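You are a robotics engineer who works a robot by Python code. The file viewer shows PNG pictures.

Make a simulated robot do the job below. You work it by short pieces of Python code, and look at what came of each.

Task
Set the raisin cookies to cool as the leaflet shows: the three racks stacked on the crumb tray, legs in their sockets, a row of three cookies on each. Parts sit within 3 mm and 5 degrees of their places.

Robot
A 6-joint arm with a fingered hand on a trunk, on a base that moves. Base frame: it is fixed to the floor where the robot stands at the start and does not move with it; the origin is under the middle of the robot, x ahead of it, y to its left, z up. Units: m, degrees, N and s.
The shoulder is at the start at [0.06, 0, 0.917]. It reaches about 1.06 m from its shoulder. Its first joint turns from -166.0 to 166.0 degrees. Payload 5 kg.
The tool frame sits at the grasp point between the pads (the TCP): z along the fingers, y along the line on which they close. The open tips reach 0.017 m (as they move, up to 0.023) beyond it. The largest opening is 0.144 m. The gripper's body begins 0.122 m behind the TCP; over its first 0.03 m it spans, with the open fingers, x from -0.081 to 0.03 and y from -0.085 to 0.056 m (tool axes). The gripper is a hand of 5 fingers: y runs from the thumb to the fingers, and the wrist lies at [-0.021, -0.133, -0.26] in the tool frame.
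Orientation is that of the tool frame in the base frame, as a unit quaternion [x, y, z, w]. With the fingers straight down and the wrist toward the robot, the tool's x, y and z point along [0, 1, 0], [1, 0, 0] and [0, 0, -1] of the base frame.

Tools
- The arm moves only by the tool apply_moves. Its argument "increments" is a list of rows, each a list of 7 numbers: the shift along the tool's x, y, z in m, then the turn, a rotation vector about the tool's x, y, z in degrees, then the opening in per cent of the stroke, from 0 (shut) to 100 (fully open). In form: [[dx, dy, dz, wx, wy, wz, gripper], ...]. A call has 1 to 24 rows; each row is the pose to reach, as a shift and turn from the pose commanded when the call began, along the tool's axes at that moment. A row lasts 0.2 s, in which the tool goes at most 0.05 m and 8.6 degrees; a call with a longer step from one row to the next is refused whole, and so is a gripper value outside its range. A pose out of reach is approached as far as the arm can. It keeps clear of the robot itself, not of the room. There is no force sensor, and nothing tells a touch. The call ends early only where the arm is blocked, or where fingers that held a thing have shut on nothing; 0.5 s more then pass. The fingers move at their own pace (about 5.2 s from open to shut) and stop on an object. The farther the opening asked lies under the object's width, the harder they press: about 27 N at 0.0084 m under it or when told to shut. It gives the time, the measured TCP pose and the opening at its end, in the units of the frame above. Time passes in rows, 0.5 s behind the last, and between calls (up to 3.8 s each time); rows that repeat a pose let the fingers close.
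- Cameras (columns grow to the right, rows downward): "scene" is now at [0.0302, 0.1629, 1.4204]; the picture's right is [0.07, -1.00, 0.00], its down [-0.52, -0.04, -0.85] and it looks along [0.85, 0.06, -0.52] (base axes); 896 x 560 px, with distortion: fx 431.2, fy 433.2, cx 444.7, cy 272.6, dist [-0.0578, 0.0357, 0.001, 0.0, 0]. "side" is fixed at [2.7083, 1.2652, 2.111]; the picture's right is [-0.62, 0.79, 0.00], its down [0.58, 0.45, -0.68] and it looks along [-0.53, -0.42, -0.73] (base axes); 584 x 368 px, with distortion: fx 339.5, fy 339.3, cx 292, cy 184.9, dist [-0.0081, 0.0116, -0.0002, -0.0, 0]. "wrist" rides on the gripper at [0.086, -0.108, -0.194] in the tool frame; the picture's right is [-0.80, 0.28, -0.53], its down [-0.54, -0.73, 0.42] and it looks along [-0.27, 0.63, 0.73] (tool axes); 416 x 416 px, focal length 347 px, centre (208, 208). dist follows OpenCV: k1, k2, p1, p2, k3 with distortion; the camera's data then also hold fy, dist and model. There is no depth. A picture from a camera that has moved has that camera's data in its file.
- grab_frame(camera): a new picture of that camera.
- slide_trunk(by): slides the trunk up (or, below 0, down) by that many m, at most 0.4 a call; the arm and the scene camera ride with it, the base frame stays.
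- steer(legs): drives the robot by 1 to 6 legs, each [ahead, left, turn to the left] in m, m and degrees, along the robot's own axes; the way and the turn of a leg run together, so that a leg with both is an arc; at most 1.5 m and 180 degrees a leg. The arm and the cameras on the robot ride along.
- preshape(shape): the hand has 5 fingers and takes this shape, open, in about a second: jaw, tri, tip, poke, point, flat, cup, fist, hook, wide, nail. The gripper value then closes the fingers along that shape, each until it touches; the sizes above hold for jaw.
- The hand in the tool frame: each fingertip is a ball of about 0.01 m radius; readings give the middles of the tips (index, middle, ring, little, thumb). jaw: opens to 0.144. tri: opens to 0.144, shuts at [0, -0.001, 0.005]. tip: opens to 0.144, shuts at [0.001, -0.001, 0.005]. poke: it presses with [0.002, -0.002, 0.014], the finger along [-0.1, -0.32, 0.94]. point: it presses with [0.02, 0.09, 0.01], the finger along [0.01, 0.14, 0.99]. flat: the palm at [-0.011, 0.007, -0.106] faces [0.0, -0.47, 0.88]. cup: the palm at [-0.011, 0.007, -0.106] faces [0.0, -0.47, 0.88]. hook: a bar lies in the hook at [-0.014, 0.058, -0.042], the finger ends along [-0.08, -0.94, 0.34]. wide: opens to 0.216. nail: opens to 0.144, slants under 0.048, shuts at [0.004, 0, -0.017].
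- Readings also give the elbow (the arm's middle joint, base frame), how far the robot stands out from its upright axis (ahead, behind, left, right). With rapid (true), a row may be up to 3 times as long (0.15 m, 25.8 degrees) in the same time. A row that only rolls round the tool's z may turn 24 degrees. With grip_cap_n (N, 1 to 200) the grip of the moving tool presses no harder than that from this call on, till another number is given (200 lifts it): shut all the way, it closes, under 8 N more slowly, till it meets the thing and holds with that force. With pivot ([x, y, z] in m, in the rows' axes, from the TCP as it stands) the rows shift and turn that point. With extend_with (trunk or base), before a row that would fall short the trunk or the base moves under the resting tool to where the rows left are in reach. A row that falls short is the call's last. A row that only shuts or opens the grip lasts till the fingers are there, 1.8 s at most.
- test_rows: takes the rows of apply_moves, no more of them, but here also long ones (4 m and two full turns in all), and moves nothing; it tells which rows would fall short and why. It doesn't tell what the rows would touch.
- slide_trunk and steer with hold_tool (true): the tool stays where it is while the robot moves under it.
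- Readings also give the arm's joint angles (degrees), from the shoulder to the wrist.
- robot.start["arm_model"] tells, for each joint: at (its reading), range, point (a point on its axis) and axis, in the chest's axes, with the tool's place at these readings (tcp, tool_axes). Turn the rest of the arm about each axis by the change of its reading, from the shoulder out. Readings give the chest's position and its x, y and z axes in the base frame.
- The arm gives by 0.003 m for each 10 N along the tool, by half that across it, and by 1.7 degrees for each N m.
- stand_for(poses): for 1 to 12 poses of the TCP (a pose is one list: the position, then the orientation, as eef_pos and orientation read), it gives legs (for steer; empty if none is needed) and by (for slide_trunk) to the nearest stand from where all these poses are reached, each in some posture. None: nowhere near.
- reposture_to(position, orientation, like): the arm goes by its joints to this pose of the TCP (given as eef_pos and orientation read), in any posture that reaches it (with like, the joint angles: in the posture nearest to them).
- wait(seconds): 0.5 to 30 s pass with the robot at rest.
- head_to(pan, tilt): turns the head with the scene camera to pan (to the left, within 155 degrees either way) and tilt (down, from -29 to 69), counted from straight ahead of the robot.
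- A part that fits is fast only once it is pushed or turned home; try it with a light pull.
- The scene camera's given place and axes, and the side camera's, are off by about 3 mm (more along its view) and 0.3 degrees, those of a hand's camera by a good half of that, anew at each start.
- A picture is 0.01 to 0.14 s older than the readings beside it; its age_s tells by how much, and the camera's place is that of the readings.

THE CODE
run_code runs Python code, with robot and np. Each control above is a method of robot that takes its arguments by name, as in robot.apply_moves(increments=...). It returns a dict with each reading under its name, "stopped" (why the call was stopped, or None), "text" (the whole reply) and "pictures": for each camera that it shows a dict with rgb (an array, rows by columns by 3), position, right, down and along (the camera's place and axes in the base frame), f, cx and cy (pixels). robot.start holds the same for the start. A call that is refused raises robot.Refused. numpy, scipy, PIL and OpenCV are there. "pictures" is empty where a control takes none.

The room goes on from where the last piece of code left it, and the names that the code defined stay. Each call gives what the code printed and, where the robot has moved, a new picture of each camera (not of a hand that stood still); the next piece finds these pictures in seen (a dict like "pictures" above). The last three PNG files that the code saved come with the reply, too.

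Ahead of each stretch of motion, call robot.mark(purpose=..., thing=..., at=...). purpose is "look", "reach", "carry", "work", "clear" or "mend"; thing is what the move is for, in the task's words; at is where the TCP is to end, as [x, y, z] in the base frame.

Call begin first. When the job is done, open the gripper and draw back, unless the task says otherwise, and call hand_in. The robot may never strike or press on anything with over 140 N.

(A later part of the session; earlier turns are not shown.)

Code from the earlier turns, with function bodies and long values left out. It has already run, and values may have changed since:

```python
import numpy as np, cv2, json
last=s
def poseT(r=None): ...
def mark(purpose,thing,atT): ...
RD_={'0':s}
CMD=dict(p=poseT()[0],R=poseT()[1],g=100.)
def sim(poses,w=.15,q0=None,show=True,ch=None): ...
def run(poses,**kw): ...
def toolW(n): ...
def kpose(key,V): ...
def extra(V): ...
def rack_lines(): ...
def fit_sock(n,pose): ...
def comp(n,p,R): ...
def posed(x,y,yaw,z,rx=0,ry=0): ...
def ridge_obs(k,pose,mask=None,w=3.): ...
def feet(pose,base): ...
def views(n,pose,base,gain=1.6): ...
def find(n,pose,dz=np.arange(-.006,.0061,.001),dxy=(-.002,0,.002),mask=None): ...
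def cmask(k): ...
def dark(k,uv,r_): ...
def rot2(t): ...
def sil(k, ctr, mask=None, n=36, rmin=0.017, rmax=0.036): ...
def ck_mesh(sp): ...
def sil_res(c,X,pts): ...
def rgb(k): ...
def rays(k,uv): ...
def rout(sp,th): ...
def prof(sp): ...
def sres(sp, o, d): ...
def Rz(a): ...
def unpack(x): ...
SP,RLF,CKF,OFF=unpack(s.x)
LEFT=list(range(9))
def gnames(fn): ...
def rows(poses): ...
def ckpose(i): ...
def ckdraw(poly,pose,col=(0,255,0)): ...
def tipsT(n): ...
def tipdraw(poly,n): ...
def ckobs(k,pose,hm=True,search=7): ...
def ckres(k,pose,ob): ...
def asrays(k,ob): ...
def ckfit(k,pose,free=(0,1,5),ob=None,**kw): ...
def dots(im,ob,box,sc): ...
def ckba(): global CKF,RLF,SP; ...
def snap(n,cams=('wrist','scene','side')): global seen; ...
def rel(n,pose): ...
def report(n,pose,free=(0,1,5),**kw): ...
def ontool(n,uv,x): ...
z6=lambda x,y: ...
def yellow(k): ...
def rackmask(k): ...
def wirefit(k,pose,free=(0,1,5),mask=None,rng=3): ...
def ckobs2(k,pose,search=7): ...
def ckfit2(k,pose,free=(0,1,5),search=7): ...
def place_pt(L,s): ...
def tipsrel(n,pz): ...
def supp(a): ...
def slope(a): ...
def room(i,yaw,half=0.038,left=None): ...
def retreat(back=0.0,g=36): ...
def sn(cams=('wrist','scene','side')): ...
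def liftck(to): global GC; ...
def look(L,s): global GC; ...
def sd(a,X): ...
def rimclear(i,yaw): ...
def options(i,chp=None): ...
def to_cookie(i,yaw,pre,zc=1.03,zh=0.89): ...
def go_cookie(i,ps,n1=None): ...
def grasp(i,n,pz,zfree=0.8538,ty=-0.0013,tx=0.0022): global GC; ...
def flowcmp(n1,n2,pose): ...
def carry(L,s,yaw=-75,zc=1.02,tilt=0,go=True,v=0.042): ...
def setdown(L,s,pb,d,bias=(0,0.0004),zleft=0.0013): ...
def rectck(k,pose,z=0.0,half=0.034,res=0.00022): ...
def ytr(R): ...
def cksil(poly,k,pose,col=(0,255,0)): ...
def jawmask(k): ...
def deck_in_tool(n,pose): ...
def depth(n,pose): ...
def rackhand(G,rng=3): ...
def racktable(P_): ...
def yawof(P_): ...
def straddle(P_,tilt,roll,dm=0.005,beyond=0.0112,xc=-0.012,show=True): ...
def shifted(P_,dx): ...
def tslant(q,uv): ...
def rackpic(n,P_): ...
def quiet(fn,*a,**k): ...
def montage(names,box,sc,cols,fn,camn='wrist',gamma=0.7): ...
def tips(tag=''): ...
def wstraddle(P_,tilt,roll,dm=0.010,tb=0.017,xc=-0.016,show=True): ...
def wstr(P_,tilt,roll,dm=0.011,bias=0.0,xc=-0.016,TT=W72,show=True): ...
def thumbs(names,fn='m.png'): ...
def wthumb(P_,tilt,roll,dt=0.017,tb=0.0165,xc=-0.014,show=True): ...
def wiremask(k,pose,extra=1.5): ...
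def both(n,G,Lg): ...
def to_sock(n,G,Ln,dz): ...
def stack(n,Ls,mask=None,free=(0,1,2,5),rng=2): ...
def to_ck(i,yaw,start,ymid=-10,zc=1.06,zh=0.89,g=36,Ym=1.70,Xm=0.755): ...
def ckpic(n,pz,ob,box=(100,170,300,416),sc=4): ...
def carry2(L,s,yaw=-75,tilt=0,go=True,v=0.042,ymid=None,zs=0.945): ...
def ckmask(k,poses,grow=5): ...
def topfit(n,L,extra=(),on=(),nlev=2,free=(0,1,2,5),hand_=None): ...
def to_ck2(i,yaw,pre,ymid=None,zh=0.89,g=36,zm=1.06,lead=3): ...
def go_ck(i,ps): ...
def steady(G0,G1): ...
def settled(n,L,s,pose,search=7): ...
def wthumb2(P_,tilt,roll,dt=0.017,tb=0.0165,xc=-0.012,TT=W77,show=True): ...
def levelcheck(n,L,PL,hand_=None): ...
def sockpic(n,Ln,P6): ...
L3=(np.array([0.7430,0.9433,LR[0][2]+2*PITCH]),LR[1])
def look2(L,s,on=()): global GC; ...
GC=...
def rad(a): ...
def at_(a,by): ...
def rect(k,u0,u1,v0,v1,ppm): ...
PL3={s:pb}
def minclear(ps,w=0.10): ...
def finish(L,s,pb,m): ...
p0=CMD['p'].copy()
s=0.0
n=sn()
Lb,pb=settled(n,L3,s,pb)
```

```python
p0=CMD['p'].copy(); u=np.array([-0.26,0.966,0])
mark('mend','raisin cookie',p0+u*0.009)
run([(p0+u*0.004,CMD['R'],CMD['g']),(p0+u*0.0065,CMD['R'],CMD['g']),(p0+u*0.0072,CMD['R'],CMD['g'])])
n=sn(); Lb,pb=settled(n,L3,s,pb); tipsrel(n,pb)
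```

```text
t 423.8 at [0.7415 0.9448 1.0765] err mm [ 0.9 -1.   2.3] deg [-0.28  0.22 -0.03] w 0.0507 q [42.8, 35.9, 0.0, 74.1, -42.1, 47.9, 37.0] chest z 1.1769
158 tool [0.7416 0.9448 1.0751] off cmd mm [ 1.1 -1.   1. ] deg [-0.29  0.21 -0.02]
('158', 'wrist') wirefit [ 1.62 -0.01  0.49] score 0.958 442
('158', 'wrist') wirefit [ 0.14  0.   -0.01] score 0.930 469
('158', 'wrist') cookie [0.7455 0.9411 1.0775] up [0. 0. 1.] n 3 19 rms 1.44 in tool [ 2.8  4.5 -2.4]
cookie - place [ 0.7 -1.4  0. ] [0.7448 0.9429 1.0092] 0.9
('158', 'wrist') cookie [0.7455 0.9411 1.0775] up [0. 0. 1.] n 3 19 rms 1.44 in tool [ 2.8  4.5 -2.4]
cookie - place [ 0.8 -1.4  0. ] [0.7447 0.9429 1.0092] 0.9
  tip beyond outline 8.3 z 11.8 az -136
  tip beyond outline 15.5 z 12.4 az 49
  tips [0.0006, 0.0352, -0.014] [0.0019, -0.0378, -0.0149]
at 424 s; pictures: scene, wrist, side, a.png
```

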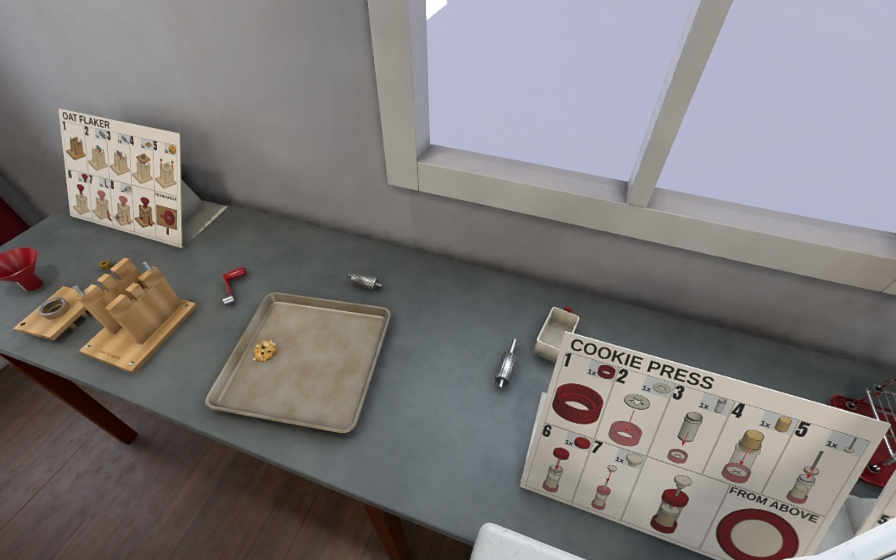

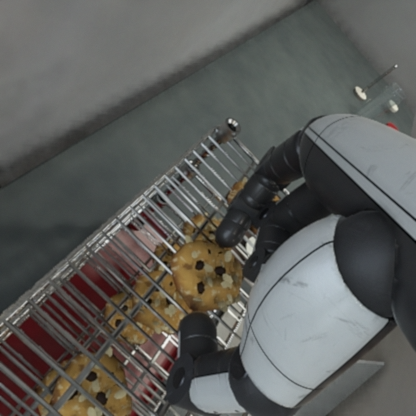

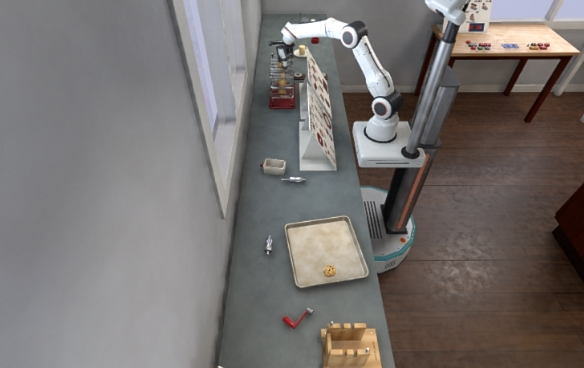

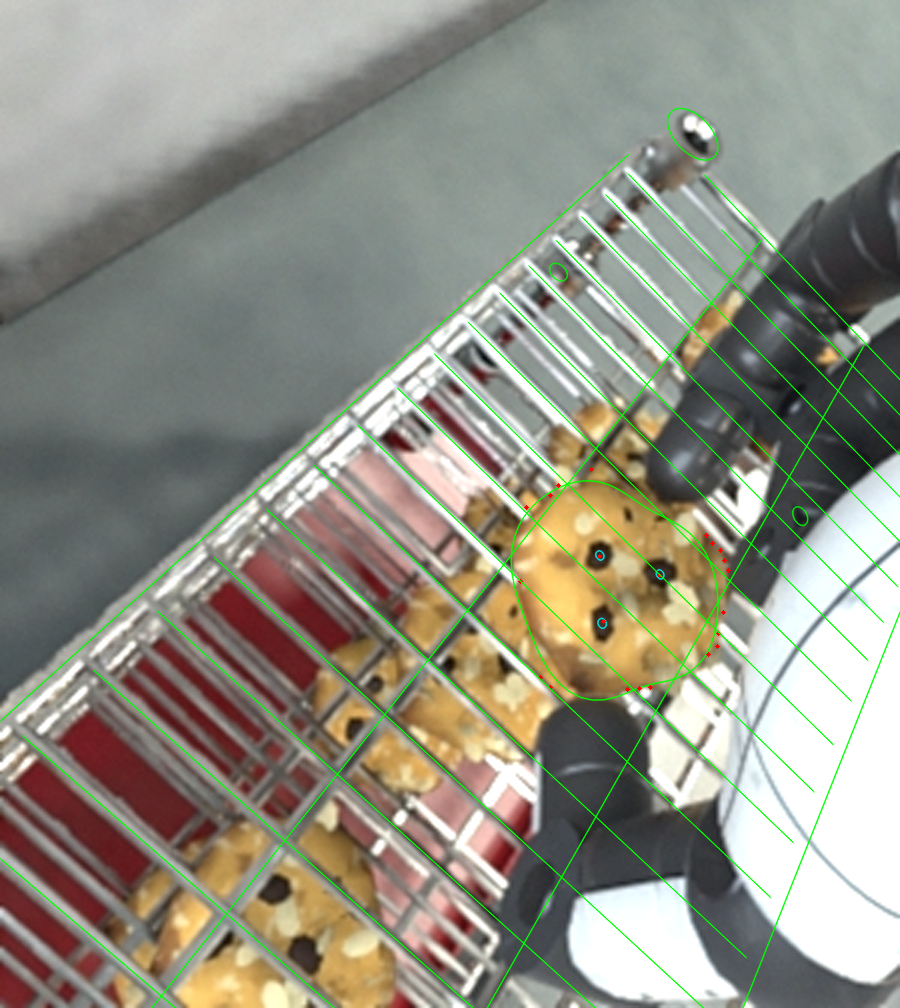

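```python
p0=CMD['p'].copy()
run([(p0+u*0.001,CMD['R'],CMD['g']),(p0+u*0.0019,CMD['R'],CMD['g'])])
n=sn(); Lb,pb=settled(n,L3,s,pb); tipsrel(n,pb)
```

```text
t 424.6 at [0.7412 0.9458 1.0757] err mm [ 1.2 -1.8  1.5] deg [-0.19  0.29 -0.03] w 0.0506 q [42.7, 35.7, 0.0, 74.5, -42.1, 48.0, 37.1] chest z 1.1768
159 tool [0.7414 0.9467 1.0754] off cmd mm [ 1.4 -0.9  1.2] deg [-0.13  0.32 -0.01]
('159', 'wrist') wirefit [ 1.19 -0.43  0.01] score 1.043 440
('159', 'wrist') wirefit [0.21 0.12 0.2 ] score 1.035 460
('159', 'wrist') cookie [0.7449 0.9432 1.0777] up [0. 0. 1.] n 3 19 rms 1.04 in tool [ 2.5  4.3 -2.3]
cookie - place [0.5 0.7 0. ] [0.7444 0.943  1.0094] 0.42
('159', 'wrist') cookie [0.7448 0.943  1.0775] up [0. 0. 1.] n 3 19 rms 1.04 in tool [ 2.4  4.5 -2.1]
cookie - place [0.6 0.6 0. ] [0.7442 0.9429 1.0092] 0.42
  tip beyond outline 7.6 z 11.9 az -134
  tip beyond outline 15.4 z 12.7 az 49
  tips [0.0011, 0.0344, -0.014] [0.0019, -0.0378, -0.0149]
at 425 s; pictures: scene, wrist, side, a.png
```

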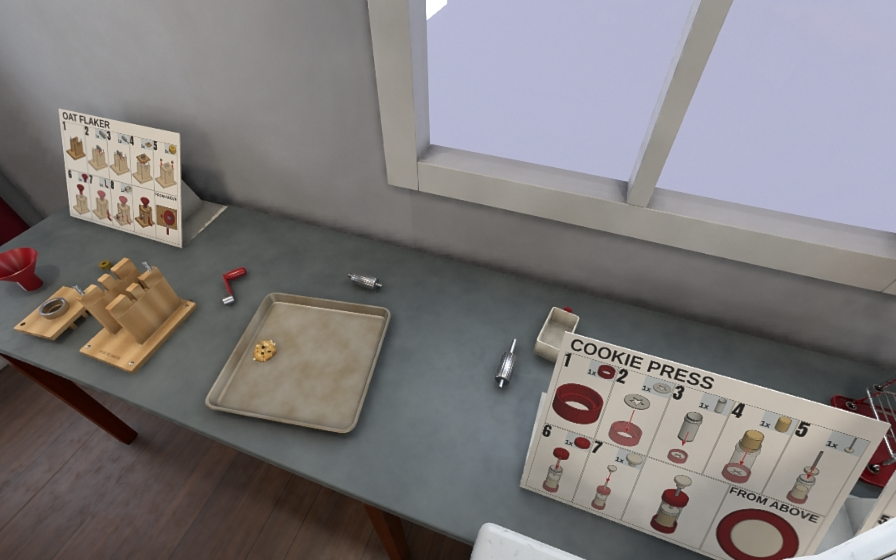

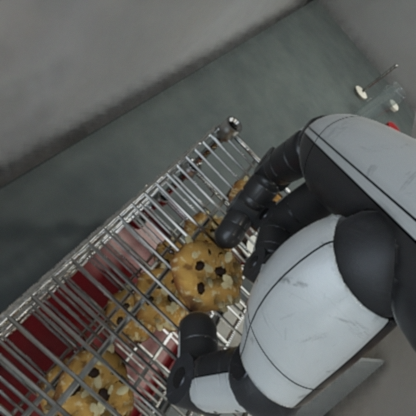

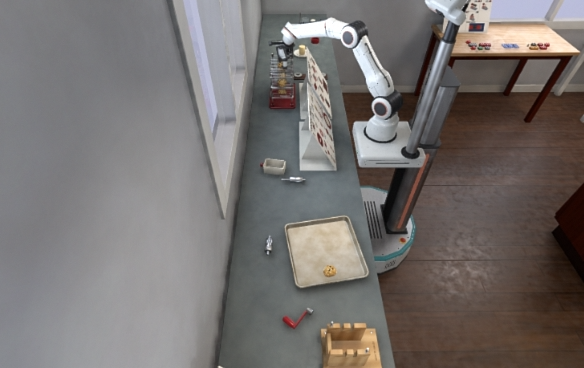

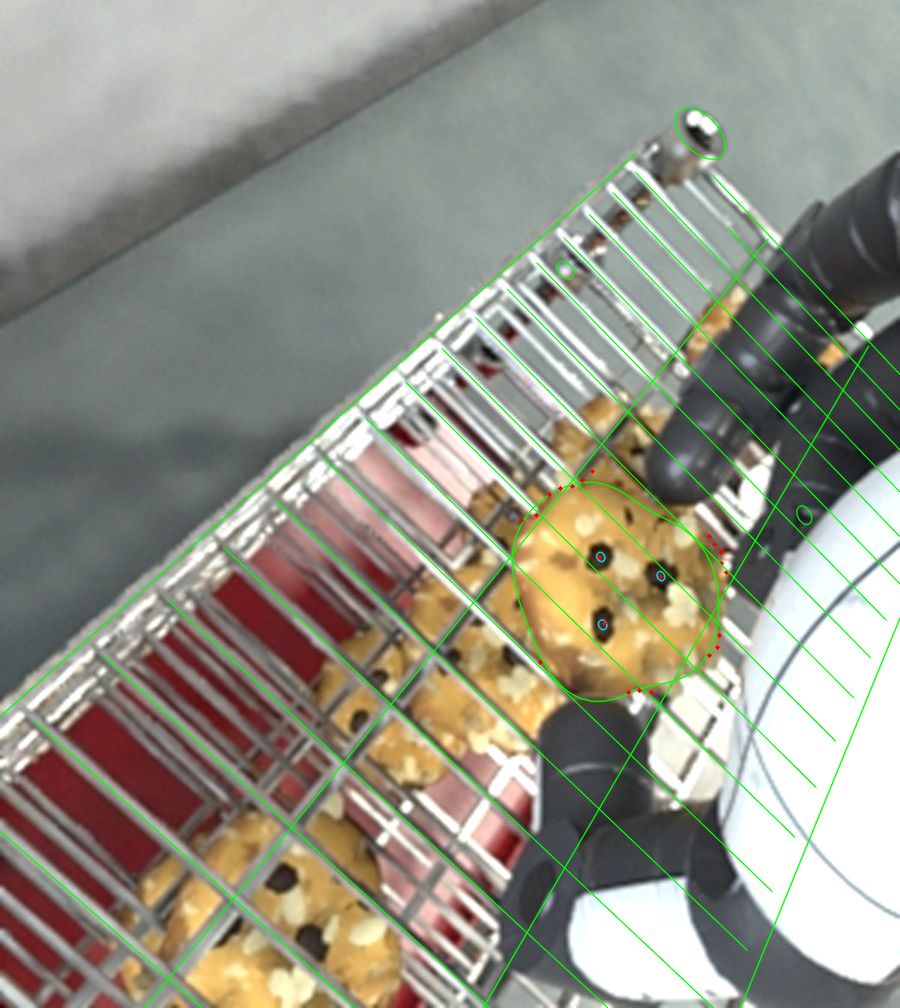

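```python
PL3[0.0]=pb
ps=to_ck2(7,-8,retreat(0.003,37),g=37,lead=0)
print(len(ps)); sim(ps,0.10,show=True)
print(PL3.keys(), CKF[7])
```

```text
37
0 [0.74  0.946 1.076] [ 43.  36.   0.  74. -42.  48.  37.] 0.0 (0.089, 'towerleaf', 156)
1 [0.741 0.945 1.08 ] [ 43.  36.   0.  74. -41.  48.  36.] 0.0 (0.091, 'towerleaf', 156)
2 [0.741 0.945 1.09 ] [ 43.  35.   0.  73. -41.  49.  35.] 0.0 (0.095, 'towerleaf', 150)
3 [0.741 0.949 1.111] [ 43.  34.   0.  72. -41.  52.  33.] 0.0 (0.097, 'towerleaf', 148)
4 [0.745 0.985 1.125] [ 40.  30.   0.  77. -43.  53.  36.] 0.0 (0.103, 'towerleaf', 148)
5 [0.748 1.026 1.132] [ 37.  25.   0.  82. -44.  53.  39.] 0.0 (0.109, 'towerleaf', 148)
6 [0.75  1.07  1.134] [ 34.  21.   0.  88. -46.  52.  42.] 0.0 (0.114, 'towerleaf', 148)
7 [0.751 1.114 1.133] [ 30.  17.   0.  94. -47.  51.  45.] 0.0 (0.118, 'towerleaf', 148)
8 [0.751 1.158 1.131] [ 27.  13.   0.  99. -47.  50.  47.] 0.0 (0.118, 'pressleaf', 112)
9 [0.751 1.202 1.13 ] [ 23.  10.   0. 103. -48.  50.  49.] 0.0 (0.115, 'pressleaf', 112)
10 [0.752 1.246 1.129] [ 19.   7.   0. 107. -50.  50.  51.] 0.0 (0.112, 'pressleaf', 112)
11 [0.752 1.29  1.127] [ 14.   5.   0. 110. -51.  50.  53.] 0.0 (0.11, 'pressleaf', 112)
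12 [0.752 1.334 1.126] [  9.   3.   0. 112. -52.  51.  56.] 0.0 (0.107, 'pressleaf', 112)
13 [0.753 1.378 1.125] [  4.   2.   0. 114. -53.  52.  58.] 0.0 (0.105, 'pressleaf', 112)
14 [0.753 1.423 1.123] [ -1.   1.   0. 115. -54.  54.  60.] 0.0 (0.102, 'pressleaf', 112)
15 [0.753 1.467 1.122] [ -6.   1.   0. 115. -55.  55.  62.] 0.0 (0.1, 'pressleaf', 112)
16 [0.754 1.511 1.121] [-11.   1.   0. 115. -56.  57.  64.] 0.0 (0.098, 'pressleaf', 112)
17 [0.754 1.555 1.119] [-16.   2.   0. 114. -57.  58.  65.] 0.0 (0.096, 'pressleaf', 113)
18 [0.754 1.599 1.118] [-21.   4.   0. 113. -57.  60.  66.] 0.0 (0.094, 'pressleaf', 113)
19 [0.754 1.643 1.117] [-26.   6.   0. 110. -58.  61.  67.] 0.0 (0.097, 'pressleaf', 113)
20 [0.751 1.686 1.113] [-30.   8.   0. 108. -58.  62.  69.] 0.0 (0.107, 'wall', 125)
21 [0.741 1.728 1.107] [-34.  10.   0. 107. -59.  63.  70.] 0.0 (0.115, 'wall', 125)
22 [0.726 1.768 1.097] [-39.  12.   0. 106. -60.  64.  73.] 0.0 (0.126, 'pressleaf', 163)
23 [0.71  1.807 1.086] [-43.  14.   0. 105. -60.  65.  76.] 0.0 (0.132, 'pressleaf', 163)
24 [0.693 1.846 1.075] [-48.  16.   0. 103. -61.  66.  78.] 0.0 (0.147, 'pressleaf', 156)
25 [0.676 1.886 1.064] [-52.  19.   0. 101. -61.  67.  80.] 0.0 (0.171, 'pressleaf', 155)
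26 [0.659 1.925 1.053] [-55.  23.   0.  98. -62.  69.  81.] 0.0 (0.193, 'wall', 125)
27 [0.643 1.965 1.042] [-59.  26.   0.  94. -62.  70.  81.] 0.0 (0.209, 'wall', 125)
28 [0.626 2.004 1.032] [-62.  30.   0.  90. -62.  71.  82.] 0.0 (0.226, 'wall', 125)
29 [0.609 2.043 1.021] [-65.  35.   0.  84. -62.  73.  81.] 0.0 (0.242, 'wall', 125)
30 [0.593 2.083 1.01 ] [-68.  39.   0.  78. -62.  75.  80.] 0.0 (0.258, 'wall', 125)
31 [0.576 2.122 0.999] [-70.  45.   0.  71. -62.  77.  78.] 0.0 (0.275, 'wall', 125)
32 [0.559 2.161 0.988] [-73.  50.   0.  62. -62.  80.  76.] 0.0 (0.291, 'pressleaf', 0)
33 [0.544 2.194 0.97 ] [-75.  57.   0.  54. -63.  83.  74.] 0.0 (0.291, 'pressleaf', 0)
34 [0.533 2.218 0.941] [-76.  63.   0.  46. -63.  84.  73.] 0.0 (0.288, 'pressleaf', 2)
35 [0.527 2.229 0.91 ] [-77.  68.   0.  41. -63.  84.  73.] 0.0 (0.282, 'pressleaf', 2)
36 [0.527 2.229 0.89 ] [-77.  70.   0.  41. -63.  83.  75.] 0.0 (0.28, 'pressleaf', 3)
rows 37 min clear (0.089, 'towerleaf', 156, 0) max joint step 8.7 ik err 0.0 end q [-77.  70.   0.  41. -63.  83.  75.]
dict_keys([-0.079, 0.0]) [ 0.5267  2.2295 -2.1148]
at 425 s; pictures: none, as the robot has not moved
```

```python
n,pz=go_ck(7,ps)
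```

```text
t 428.3 at [0.7535 1.3346 1.1225] err mm [ 1.2  0.3 -3.5] deg [0.12 0.4  0.12] w 0.0534 q [9.3, 3.7, 0.0, 111.8, -51.6, 51.5, 55.3] chest z 1.1758
160 tool [0.7552 1.3349 1.123 ] off cmd mm [ 2.9  0.6 -3. ] deg [ 0.02  0.32 -0.02]
t 434.3 at [0.5284 2.2285 0.8892] err mm [ 1.6 -1.  -0.8] deg [-0.14  0.07  0.07] w 0.0534 q [-76.3, 68.9, 0.0, 42.7, -62.5, 82.2, 75.1] chest z 1.1754
161 tool [0.5266 2.2286 0.8892] off cmd mm [-0.2 -0.8 -0.8] deg [-0.31  0.08 -0.05]
('161', 'wrist') cookie [0.5252 2.2273 0.8632] up [0. 0. 1.] n 3 37 rms 1.49 in tool [-1.3 -0.8 26. ]
vs map [-1.5 -2.1  0. ]
  tip beyond outline 12.5 z 36.6 az 121
  tip beyond outline 11.0 z 39.7 az -67
  tips [0.001, 0.0367, -0.0111] [0.0011, -0.0381, -0.0133]
at 434 s; pictures: scene, wrist, side, a.png
```

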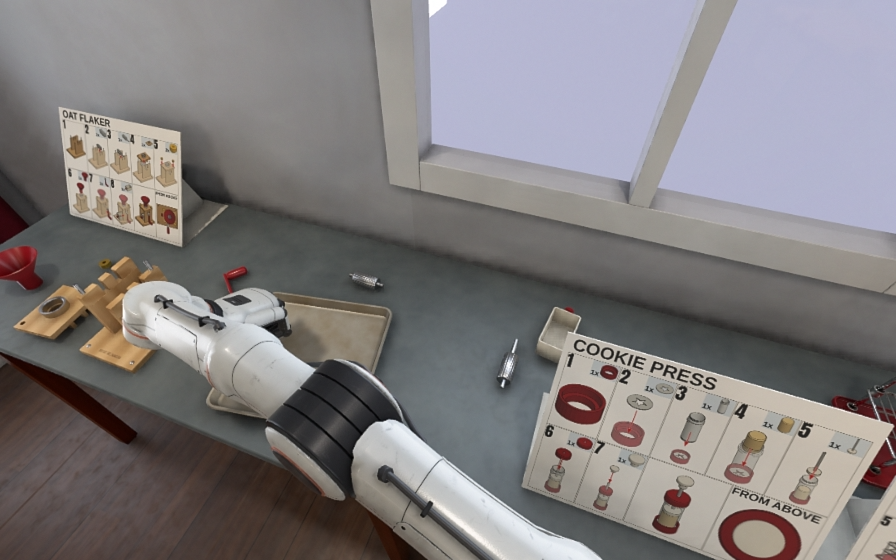

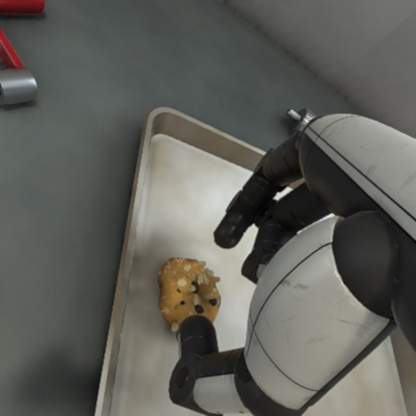

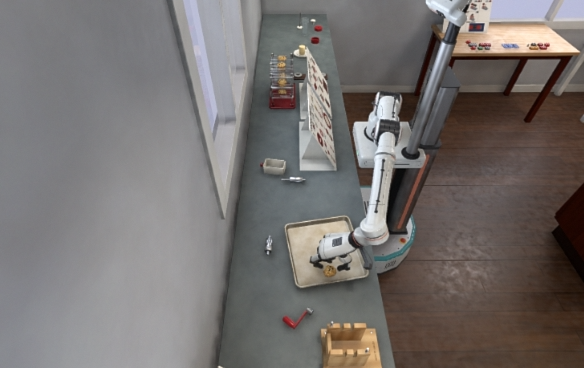

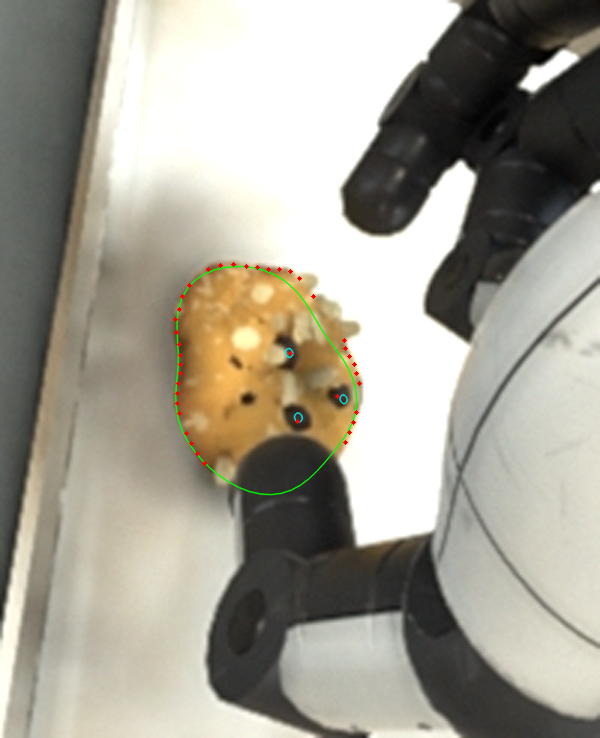

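```python
n,pz=grasp(7,n,pz,zfree=0.8545,tx=0.002,ty=-0.0004)
```

```text
shift [-1.2881 -3.359 ] zoff -0.8157891638518322
t 436.8 at [0.5259 2.2266 0.8584] err mm [0.4 0.5 3.3] deg [-0.02 -0.23 -0.18] w 0.042 q [-76.5, 70.8, 0.0, 43.6, -62.5, 79.4, 78.4] chest z 1.1755
162 tool [0.5261 2.2261 0.8585] off cmd mm [ 0.7 -0.1  3.4] deg [-0.01 -0.16 -0.14]
('162', 'wrist') cookie [0.5268 2.2288 0.8632] up [0. 0. 1.] n 3 36 rms 2.07 in tool [ 2.8  0.2 -4.7]
  tip beyond outline 6.3 z 12.5 az 117
  tip beyond outline 8.2 z 12.8 az -61
  tips [0.0028, 0.0314, -0.0175] [0.0018, -0.0342, -0.0172]
at 437 s; pictures: scene, wrist, side
```

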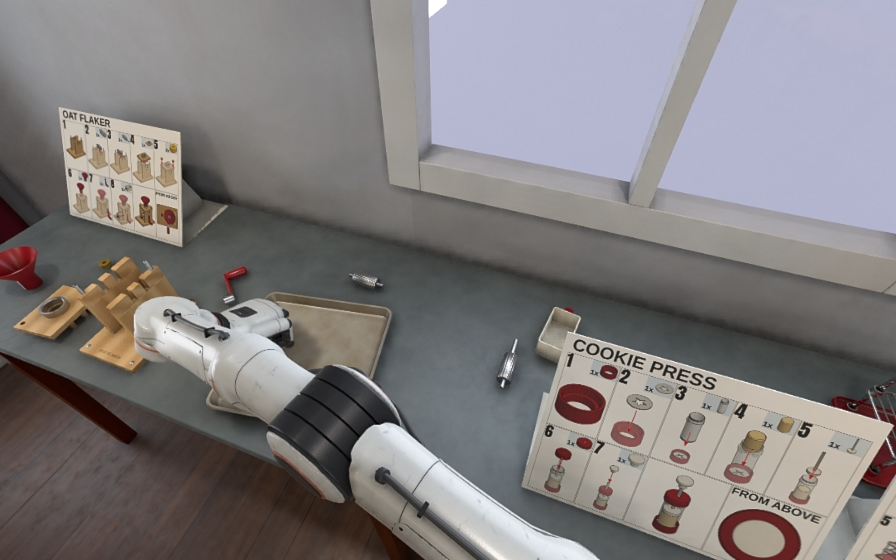

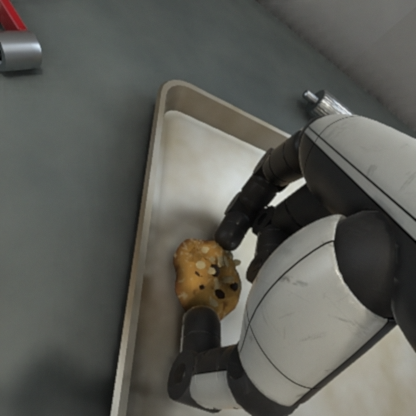

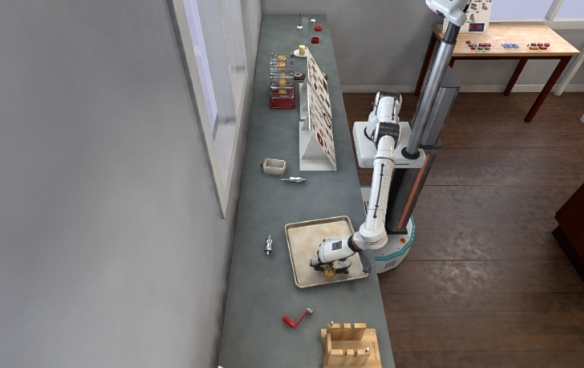

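```python
s=0.079; G0=GC; n,pz=liftck(place_pt(L3,s)); print(steady(G0,GC))
print(minclear(carry2(L3,s,go=False)))
```

```text
t 437.8 at [0.5265 2.2257 0.8734] err mm [ 1.1 -0.4  0.8] deg [-0.29  0.01 -0.07] w 0.0407 q [-76.4, 69.2, 0.0, 44.4, -62.3, 80.2, 77.3] chest z 1.1754
163 tool [0.5263 2.2266 0.8734] off cmd mm [0.8 0.5 0.8] deg [-0.1   0.04 -0.06]
('163', 'wrist') cookie [0.5265 2.231  0.8781] up [ 0.048 -0.047  0.998] n 3 37 rms 1.30 in tool [ 4.4 -0.5 -4.7]
  tip beyond outline 6.1 z 12.5 az 113
  tip beyond outline 6.2 z 11.8 az -62
  tips [0.0033, 0.0307, -0.0159] [0.002, -0.0322, -0.0177]
moved in hand [ 1.6 -0.7  0. ] [ 2.9  2.4 -2.5]
True
0 [0.525 2.226 0.895] [-76.  67.   0.  45. -62.  82.  76.] 0.0 (0.283, 'pressleaf', 2)
1 [0.53  2.216 0.928] [-76.  63.   0.  49. -63.  82.  75.] 0.0 (0.288, 'pressleaf', 2)
2 [0.54  2.195 0.952] [-75.  57.   0.  55. -62.  81.  76.] 0.0 (0.291, 'pressleaf', 0)
3 [0.554 2.163 0.967] [-73.  51.   0.  63. -62.  79.  78.] 0.0 (0.291, 'pressleaf', 0)
4 [0.57  2.127 0.979] [-71.  46.   0.  71. -62.  76.  81.] 0.0 (0.28, 'wall', 125)
5 [0.586 2.091 0.991] [-69.  41.   0.  78. -62.  75.  82.] 0.0 (0.265, 'wall', 125)
6 [0.603 2.056 1.004] [-66.  37.   0.  83. -62.  73.  83.] 0.0 (0.249, 'wall', 125)
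7 [0.619 2.02  1.016] [-63.  33.   0.  88. -62.  72.  83.] 0.0 (0.233, 'wall', 125)
8 [0.635 1.984 1.028] [-61.  29.   0.  92. -62.  70.  83.] 0.0 (0.217, 'wall', 125)
9 [0.651 1.949 1.04 ] [-57.  25.   0.  96. -62.  70.  83.] 0.0 (0.202, 'wall', 125)
10 [0.667 1.913 1.052] [-54.  22.   0.  99. -62.  69.  81.] 0.0 (0.186, 'wall', 125)
11 [0.683 1.878 1.065] [-51.  19.   0. 101. -62.  68.  80.] 0.0 (0.166, 'pressleaf', 156)
12 [0.699 1.842 1.077] [-47.  16.   0. 103. -61.  67.  78.] 0.0 (0.147, 'pressleaf', 156)
13 [0.715 1.806 1.089] [-43.  14.   0. 104. -61.  67.  76.] 0.0 (0.136, 'pressleaf', 163)
14 [0.731 1.771 1.101] [-39.  12.   0. 105. -60.  66.  73.] 0.0 (0.125, 'wall', 125)
15 [0.742 1.733 1.11 ] [-35.  10.   0. 106. -60.  65.  71.] 0.0 (0.115, 'wall', 125)
16 [0.749 1.694 1.116] [-31.   8.   0. 108. -59.  64.  70.] 0.0 (0.11, 'wall', 125)
17 [0.75  1.654 1.118] [-27.   6.   0. 110. -59.  63.  69.] 0.0 (0.098, 'pressleaf', 113)
18 [0.75  1.613 1.119] [-23.   4.   0. 112. -59.  62.  69.] 0.0 (0.091, 'pressleaf', 113)
19 [0.75  1.572 1.12 ] [-18.   3.   0. 114. -58.  61.  68.] 0.0 (0.093, 'pressleaf', 113)
20 [0.75  1.531 1.122] [-14.   2.   0. 115. -58.  60.  67.] 0.0 (0.095, 'pressleaf', 112)
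21 [0.75  1.49  1.123] [ -9.   1.   0. 115. -57.  58.  65.] 0.0 (0.098, 'pressleaf', 112)
22 [0.75  1.449 1.124] [ -4.   1.   0. 115. -56.  57.  63.] 0.0 (0.1, 'pressleaf', 112)
23 [0.75  1.408 1.125] [  1.   1.   0. 114. -55.  56.  62.] 0.0 (0.103, 'pressleaf', 112)
24 [0.75  1.367 1.127] [  5.   2.   0. 113. -54.  55.  60.] 0.0 (0.106, 'pressleaf', 112)
25 [0.75  1.326 1.128] [ 10.   4.   0. 111. -53.  54.  58.] 0.0 (0.108, 'pressleaf', 112)
26 [0.75  1.285 1.129] [ 14.   6.   0. 109. -52.  53.  56.] 0.0 (0.111, 'pressleaf', 112)
27 [0.75  1.244 1.131] [ 18.   8.   0. 106. -51.  53.  54.] 0.0 (0.114, 'pressleaf', 112)
28 [0.75  1.203 1.132] [ 22.  11.   0. 102. -51.  53.  52.] 0.0 (0.117, 'pressleaf', 111)
29 [0.75  1.162 1.133] [ 26.  14.   0.  98. -50.  53.  50.] 0.0 (0.117, 'towerleaf', 148)
30 [0.749 1.122 1.133] [ 29.  17.   0.  94. -49.  54.  48.] 0.0 (0.113, 'towerleaf', 148)
31 [0.746 1.082 1.129] [ 33.  21.   0.  90. -48.  53.  46.] 0.0 (0.107, 'towerleaf', 148)
32 [0.742 1.046 1.118] [ 36.  24.   0.  87. -46.  52.  44.] 0.0 (0.099, 'towerleaf', 148)
33 [0.737 1.021 1.105] [ 38.  26.   0.  85. -45.  50.  43.] 0.0 (0.093, 'towerleaf', 149)
34 [0.737 1.02  1.087] [ 38.  27.   0.  86. -46.  47.  45.] 0.0 (0.09, 'towerleaf', 156)
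rows 35 min clear (0.09, 'towerleaf', 156, 34) max joint step 8.3 ik err 0.0 end q [ 38.  27.   0.  86. -46.  47.  45.]
(0.09, 8.3)
at 438 s; pictures: scene, wrist, side, a.png
```

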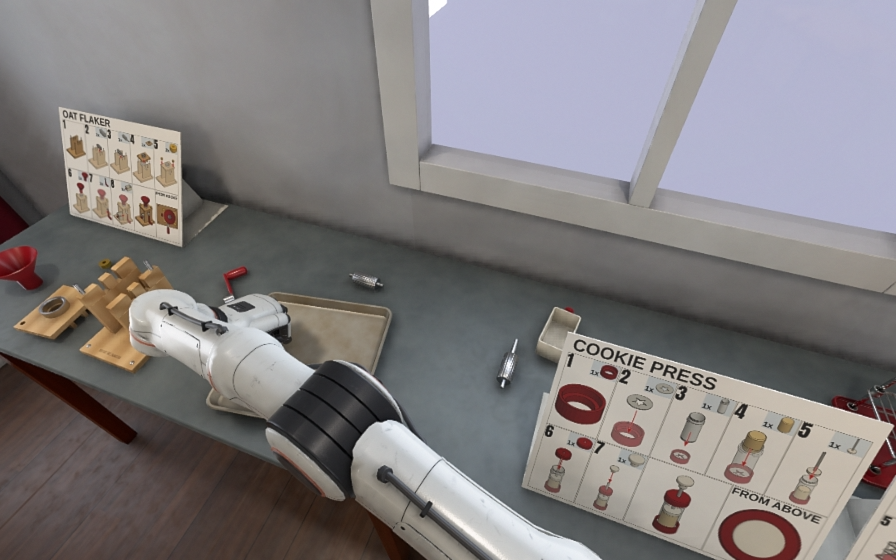

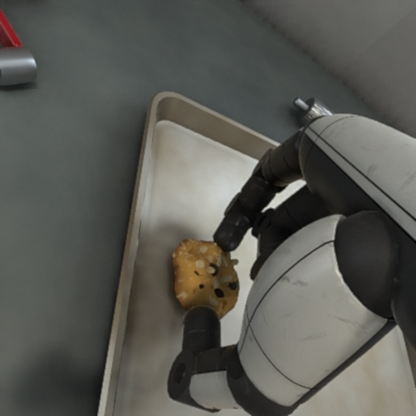

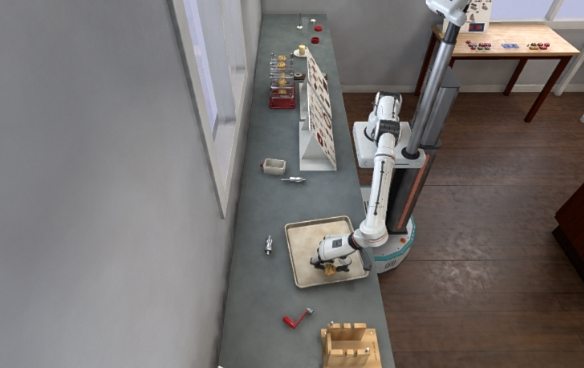

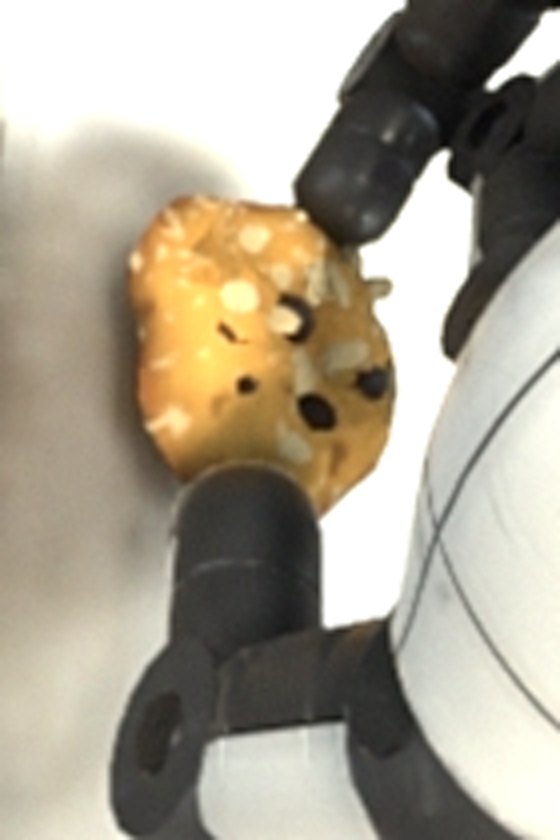

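```python
G1=GC
n=sn(); p,R=toolW(n); pz,ob=ckfit2((n,'wrist'),(p+R@GC[0],R@GC[1]),free=(0,1,3,4,5)); tipsrel(n,pz); GC=rel(n,pz)
mv=np.linalg.norm(GC[0]-G1[0]); print('creep',mv*1e3, RD_[n]['grip_width'] if 'grip_width' in RD_[n] else None)
if mv<0.0006:
    LEFT.remove(7)
    carry2(L3,s)
    Lb,pb,d=look2(L3,s,on=[-0.079,0])
```

```text
164 tool [0.5263 2.2266 0.8734] off cmd mm [0.8 0.5 0.8] deg [-0.1   0.04 -0.06]
('164', 'wrist') cookie [0.5265 2.2309 0.8781] up [ 0.049 -0.048  0.998] n 3 37 rms 1.31 in tool [ 4.3 -0.5 -4.7]
  tip beyond outline 6.1 z 12.6 az 113
  tip beyond outline 6.3 z 11.7 az -62
  tips [0.0033, 0.0307, -0.0159] [0.002, -0.0322, -0.0177]
creep 0.032519048487218344 0.0407
rows 35 min clear (0.09, 'towerleaf', 156, 34) max joint step 8.3 ik err 0.0 end q [ 38.  27.   0.  86. -46.  47.  45.]
t 447.2 at [0.7396 1.0189 1.0874] err mm [ 2.7 -1.3  0.1] deg [0.26 0.44 0.33] w 0.0406 q [37.7, 27.0, 0.0, 86.0, -46.0, 48.0, 44.8] chest z 1.1767
165 tool [0.739  1.0203 1.0863] off cmd mm [ 2.1  0.  -1.1] deg [0.17 0.39 0.13]
('165', 'wrist') cookie [0.7432 1.0217 1.0909] up [-0.015 -0.041  0.999] n 3 24 rms 1.29 in tool [ 4.4 -0.3 -4.7]
up in tool [-0.031  0.031 -0.999]
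('165', 'wrist') wirefit [0.32 0.9  0.21] score 0.950 512
    [0.7434 0.9441 1.0092] 0.62 cookie - place [ 0.6 -0.8 12.9]
('165', 'wrist') wirefit [0.25 1.61 0.79] score 0.967 512
    [0.7433 0.9449 1.01  ] 0.41 cookie - place [ 0.5 -1.7 12.1]
('165', 'wrist') wirefit [-0.03  0.93 -0.06] score 0.962 433
    [0.743  0.9443 1.0092] 0.35 cookie - place [ 0.7 -1.1 12.9]
('165', 'wrist') wirefit [3.27 2.03 1.24 1.26] score 1.015 433
    [0.7464 0.9444 1.0104] 1.67 cookie - place [-0.9 -1.1 11.7]
d [ 0.5 -1.1 12.5]
  tip beyond outline 6.3 z 12.2 az 112
  tip beyond outline 6.3 z 12.1 az -63
  tips [0.0033, 0.0307, -0.0159] [0.002, -0.0322, -0.0177]
at 447 s; pictures: scene, wrist, side, a.png
```

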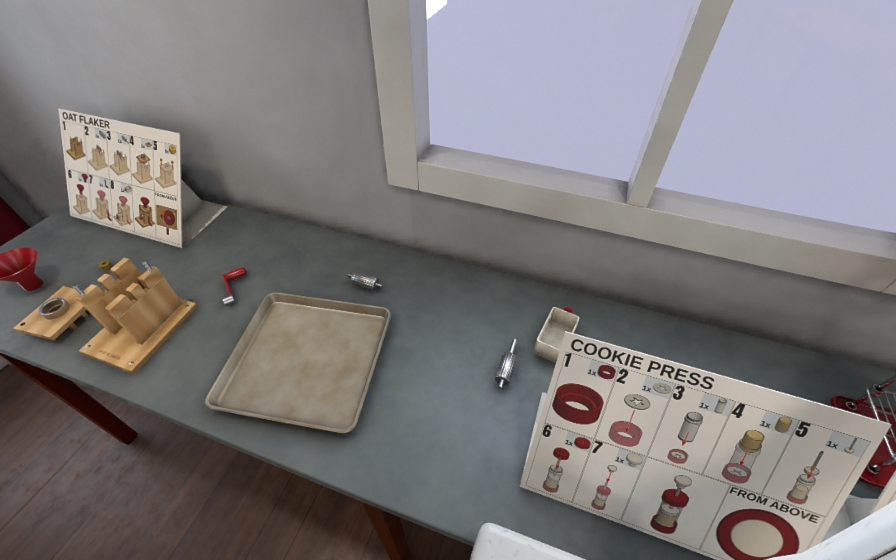

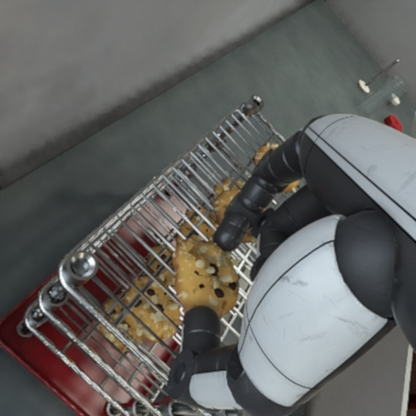

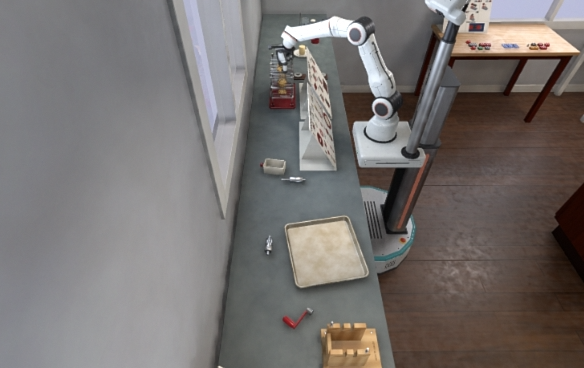

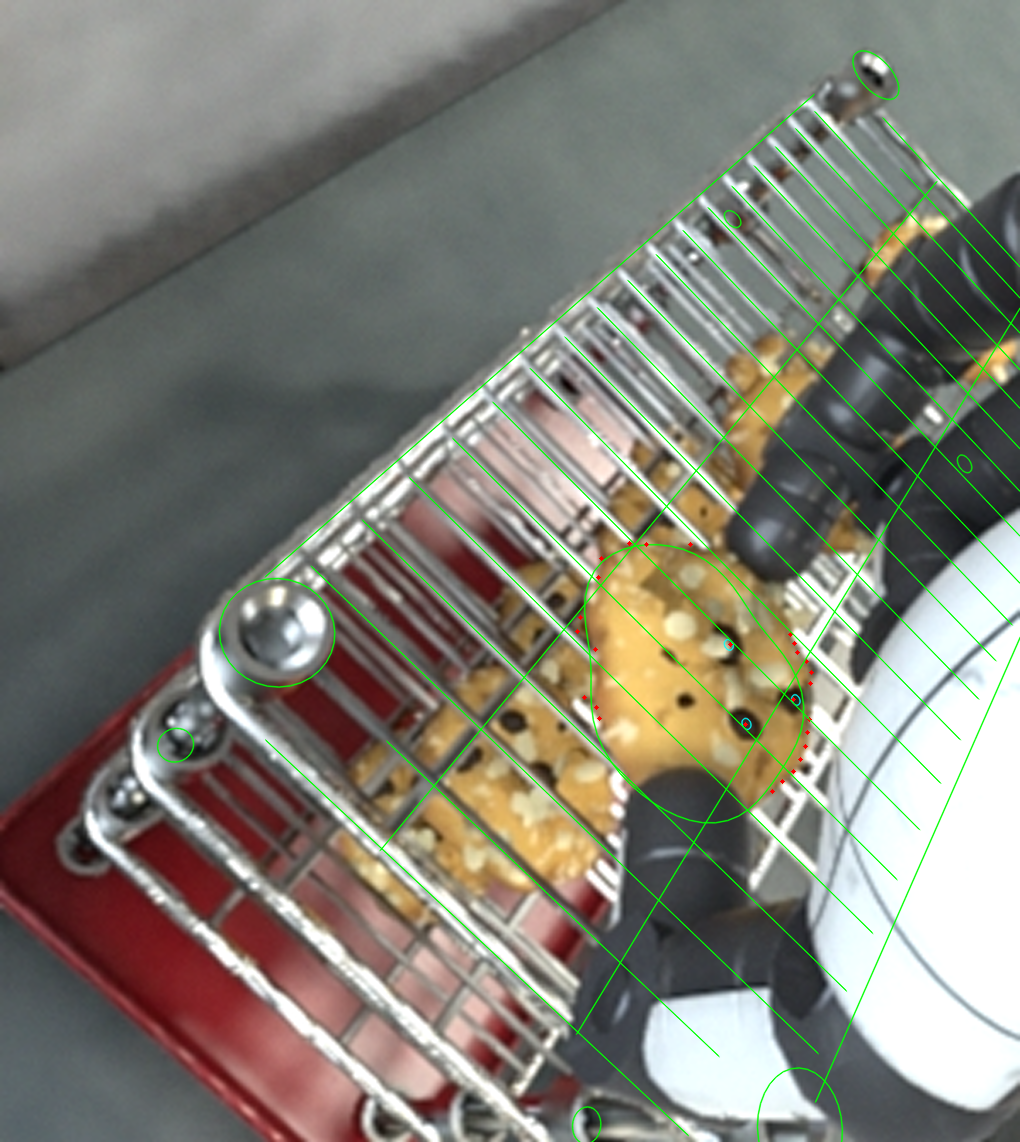

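```python
p_=CMD['p'].copy(); m=np.array([-0.0003,0.0010,-0.0097])
run([(p_+m*[0.8,0.8,0.5],CMD['R'],0),(p_+m*[1,1,0.85],CMD['R'],0),(p_+m,CMD['R'],0)])
Lb,pb,d=look2(L3,s,on=[-0.079,0])
```

```text
t 448.0 at [0.7383 1.0211 1.0789] err mm [ 1.6 -0.1  1.3] deg [0.26 0.44 0.33] w 0.0406 q [37.7, 27.3, 0.0, 86.9, -46.4, 46.9, 46.1] chest z 1.1767
166 tool [0.7381 1.022  1.0781] off cmd mm [1.5 0.8 0.5] deg [0.09 0.34 0.2 ]
('166', 'wrist') cookie [0.7418 1.0234 1.0828] up [ 0.017 -0.046  0.999] n 2 14 rms 1.24 in tool [ 3.9 -0.4 -4.7]
up in tool [-0.001  0.046 -0.999]
('166', 'wrist') wirefit [ 3.7   0.57 -0.35] score 0.861 499
    [0.7466 0.9441 1.0092] 0.06 cookie - place [-4.8  0.8  4.7]
('166', 'wrist') wirefit [4.6  2.52 2.05] score 1.028 499
    [0.7476 0.9458 1.0112] 0.41 cookie - place [-5.3 -0.9  2.7]
('166', 'wrist') wirefit [ 2.82  0.53 -0.09] score 0.852 424
    [0.7458 0.9439 1.0092] 0.32 cookie - place [-3.6  1.   4.7]
('166', 'wrist') wirefit [2.6  2.74 2.32 1.13] score 1.050 424
    [0.7456 0.9452 1.0115] 1.54 cookie - place [-1.8 -0.3  2.4]
d [-4.2  0.3  3.7]
  tip beyond outline 5.7 z 12.6 az 115
  tip beyond outline 6.3 z 11.5 az -60
  tips [0.0033, 0.0307, -0.0159] [0.002, -0.0322, -0.0177]
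at 448 s; pictures: scene, wrist, side, a.png
```

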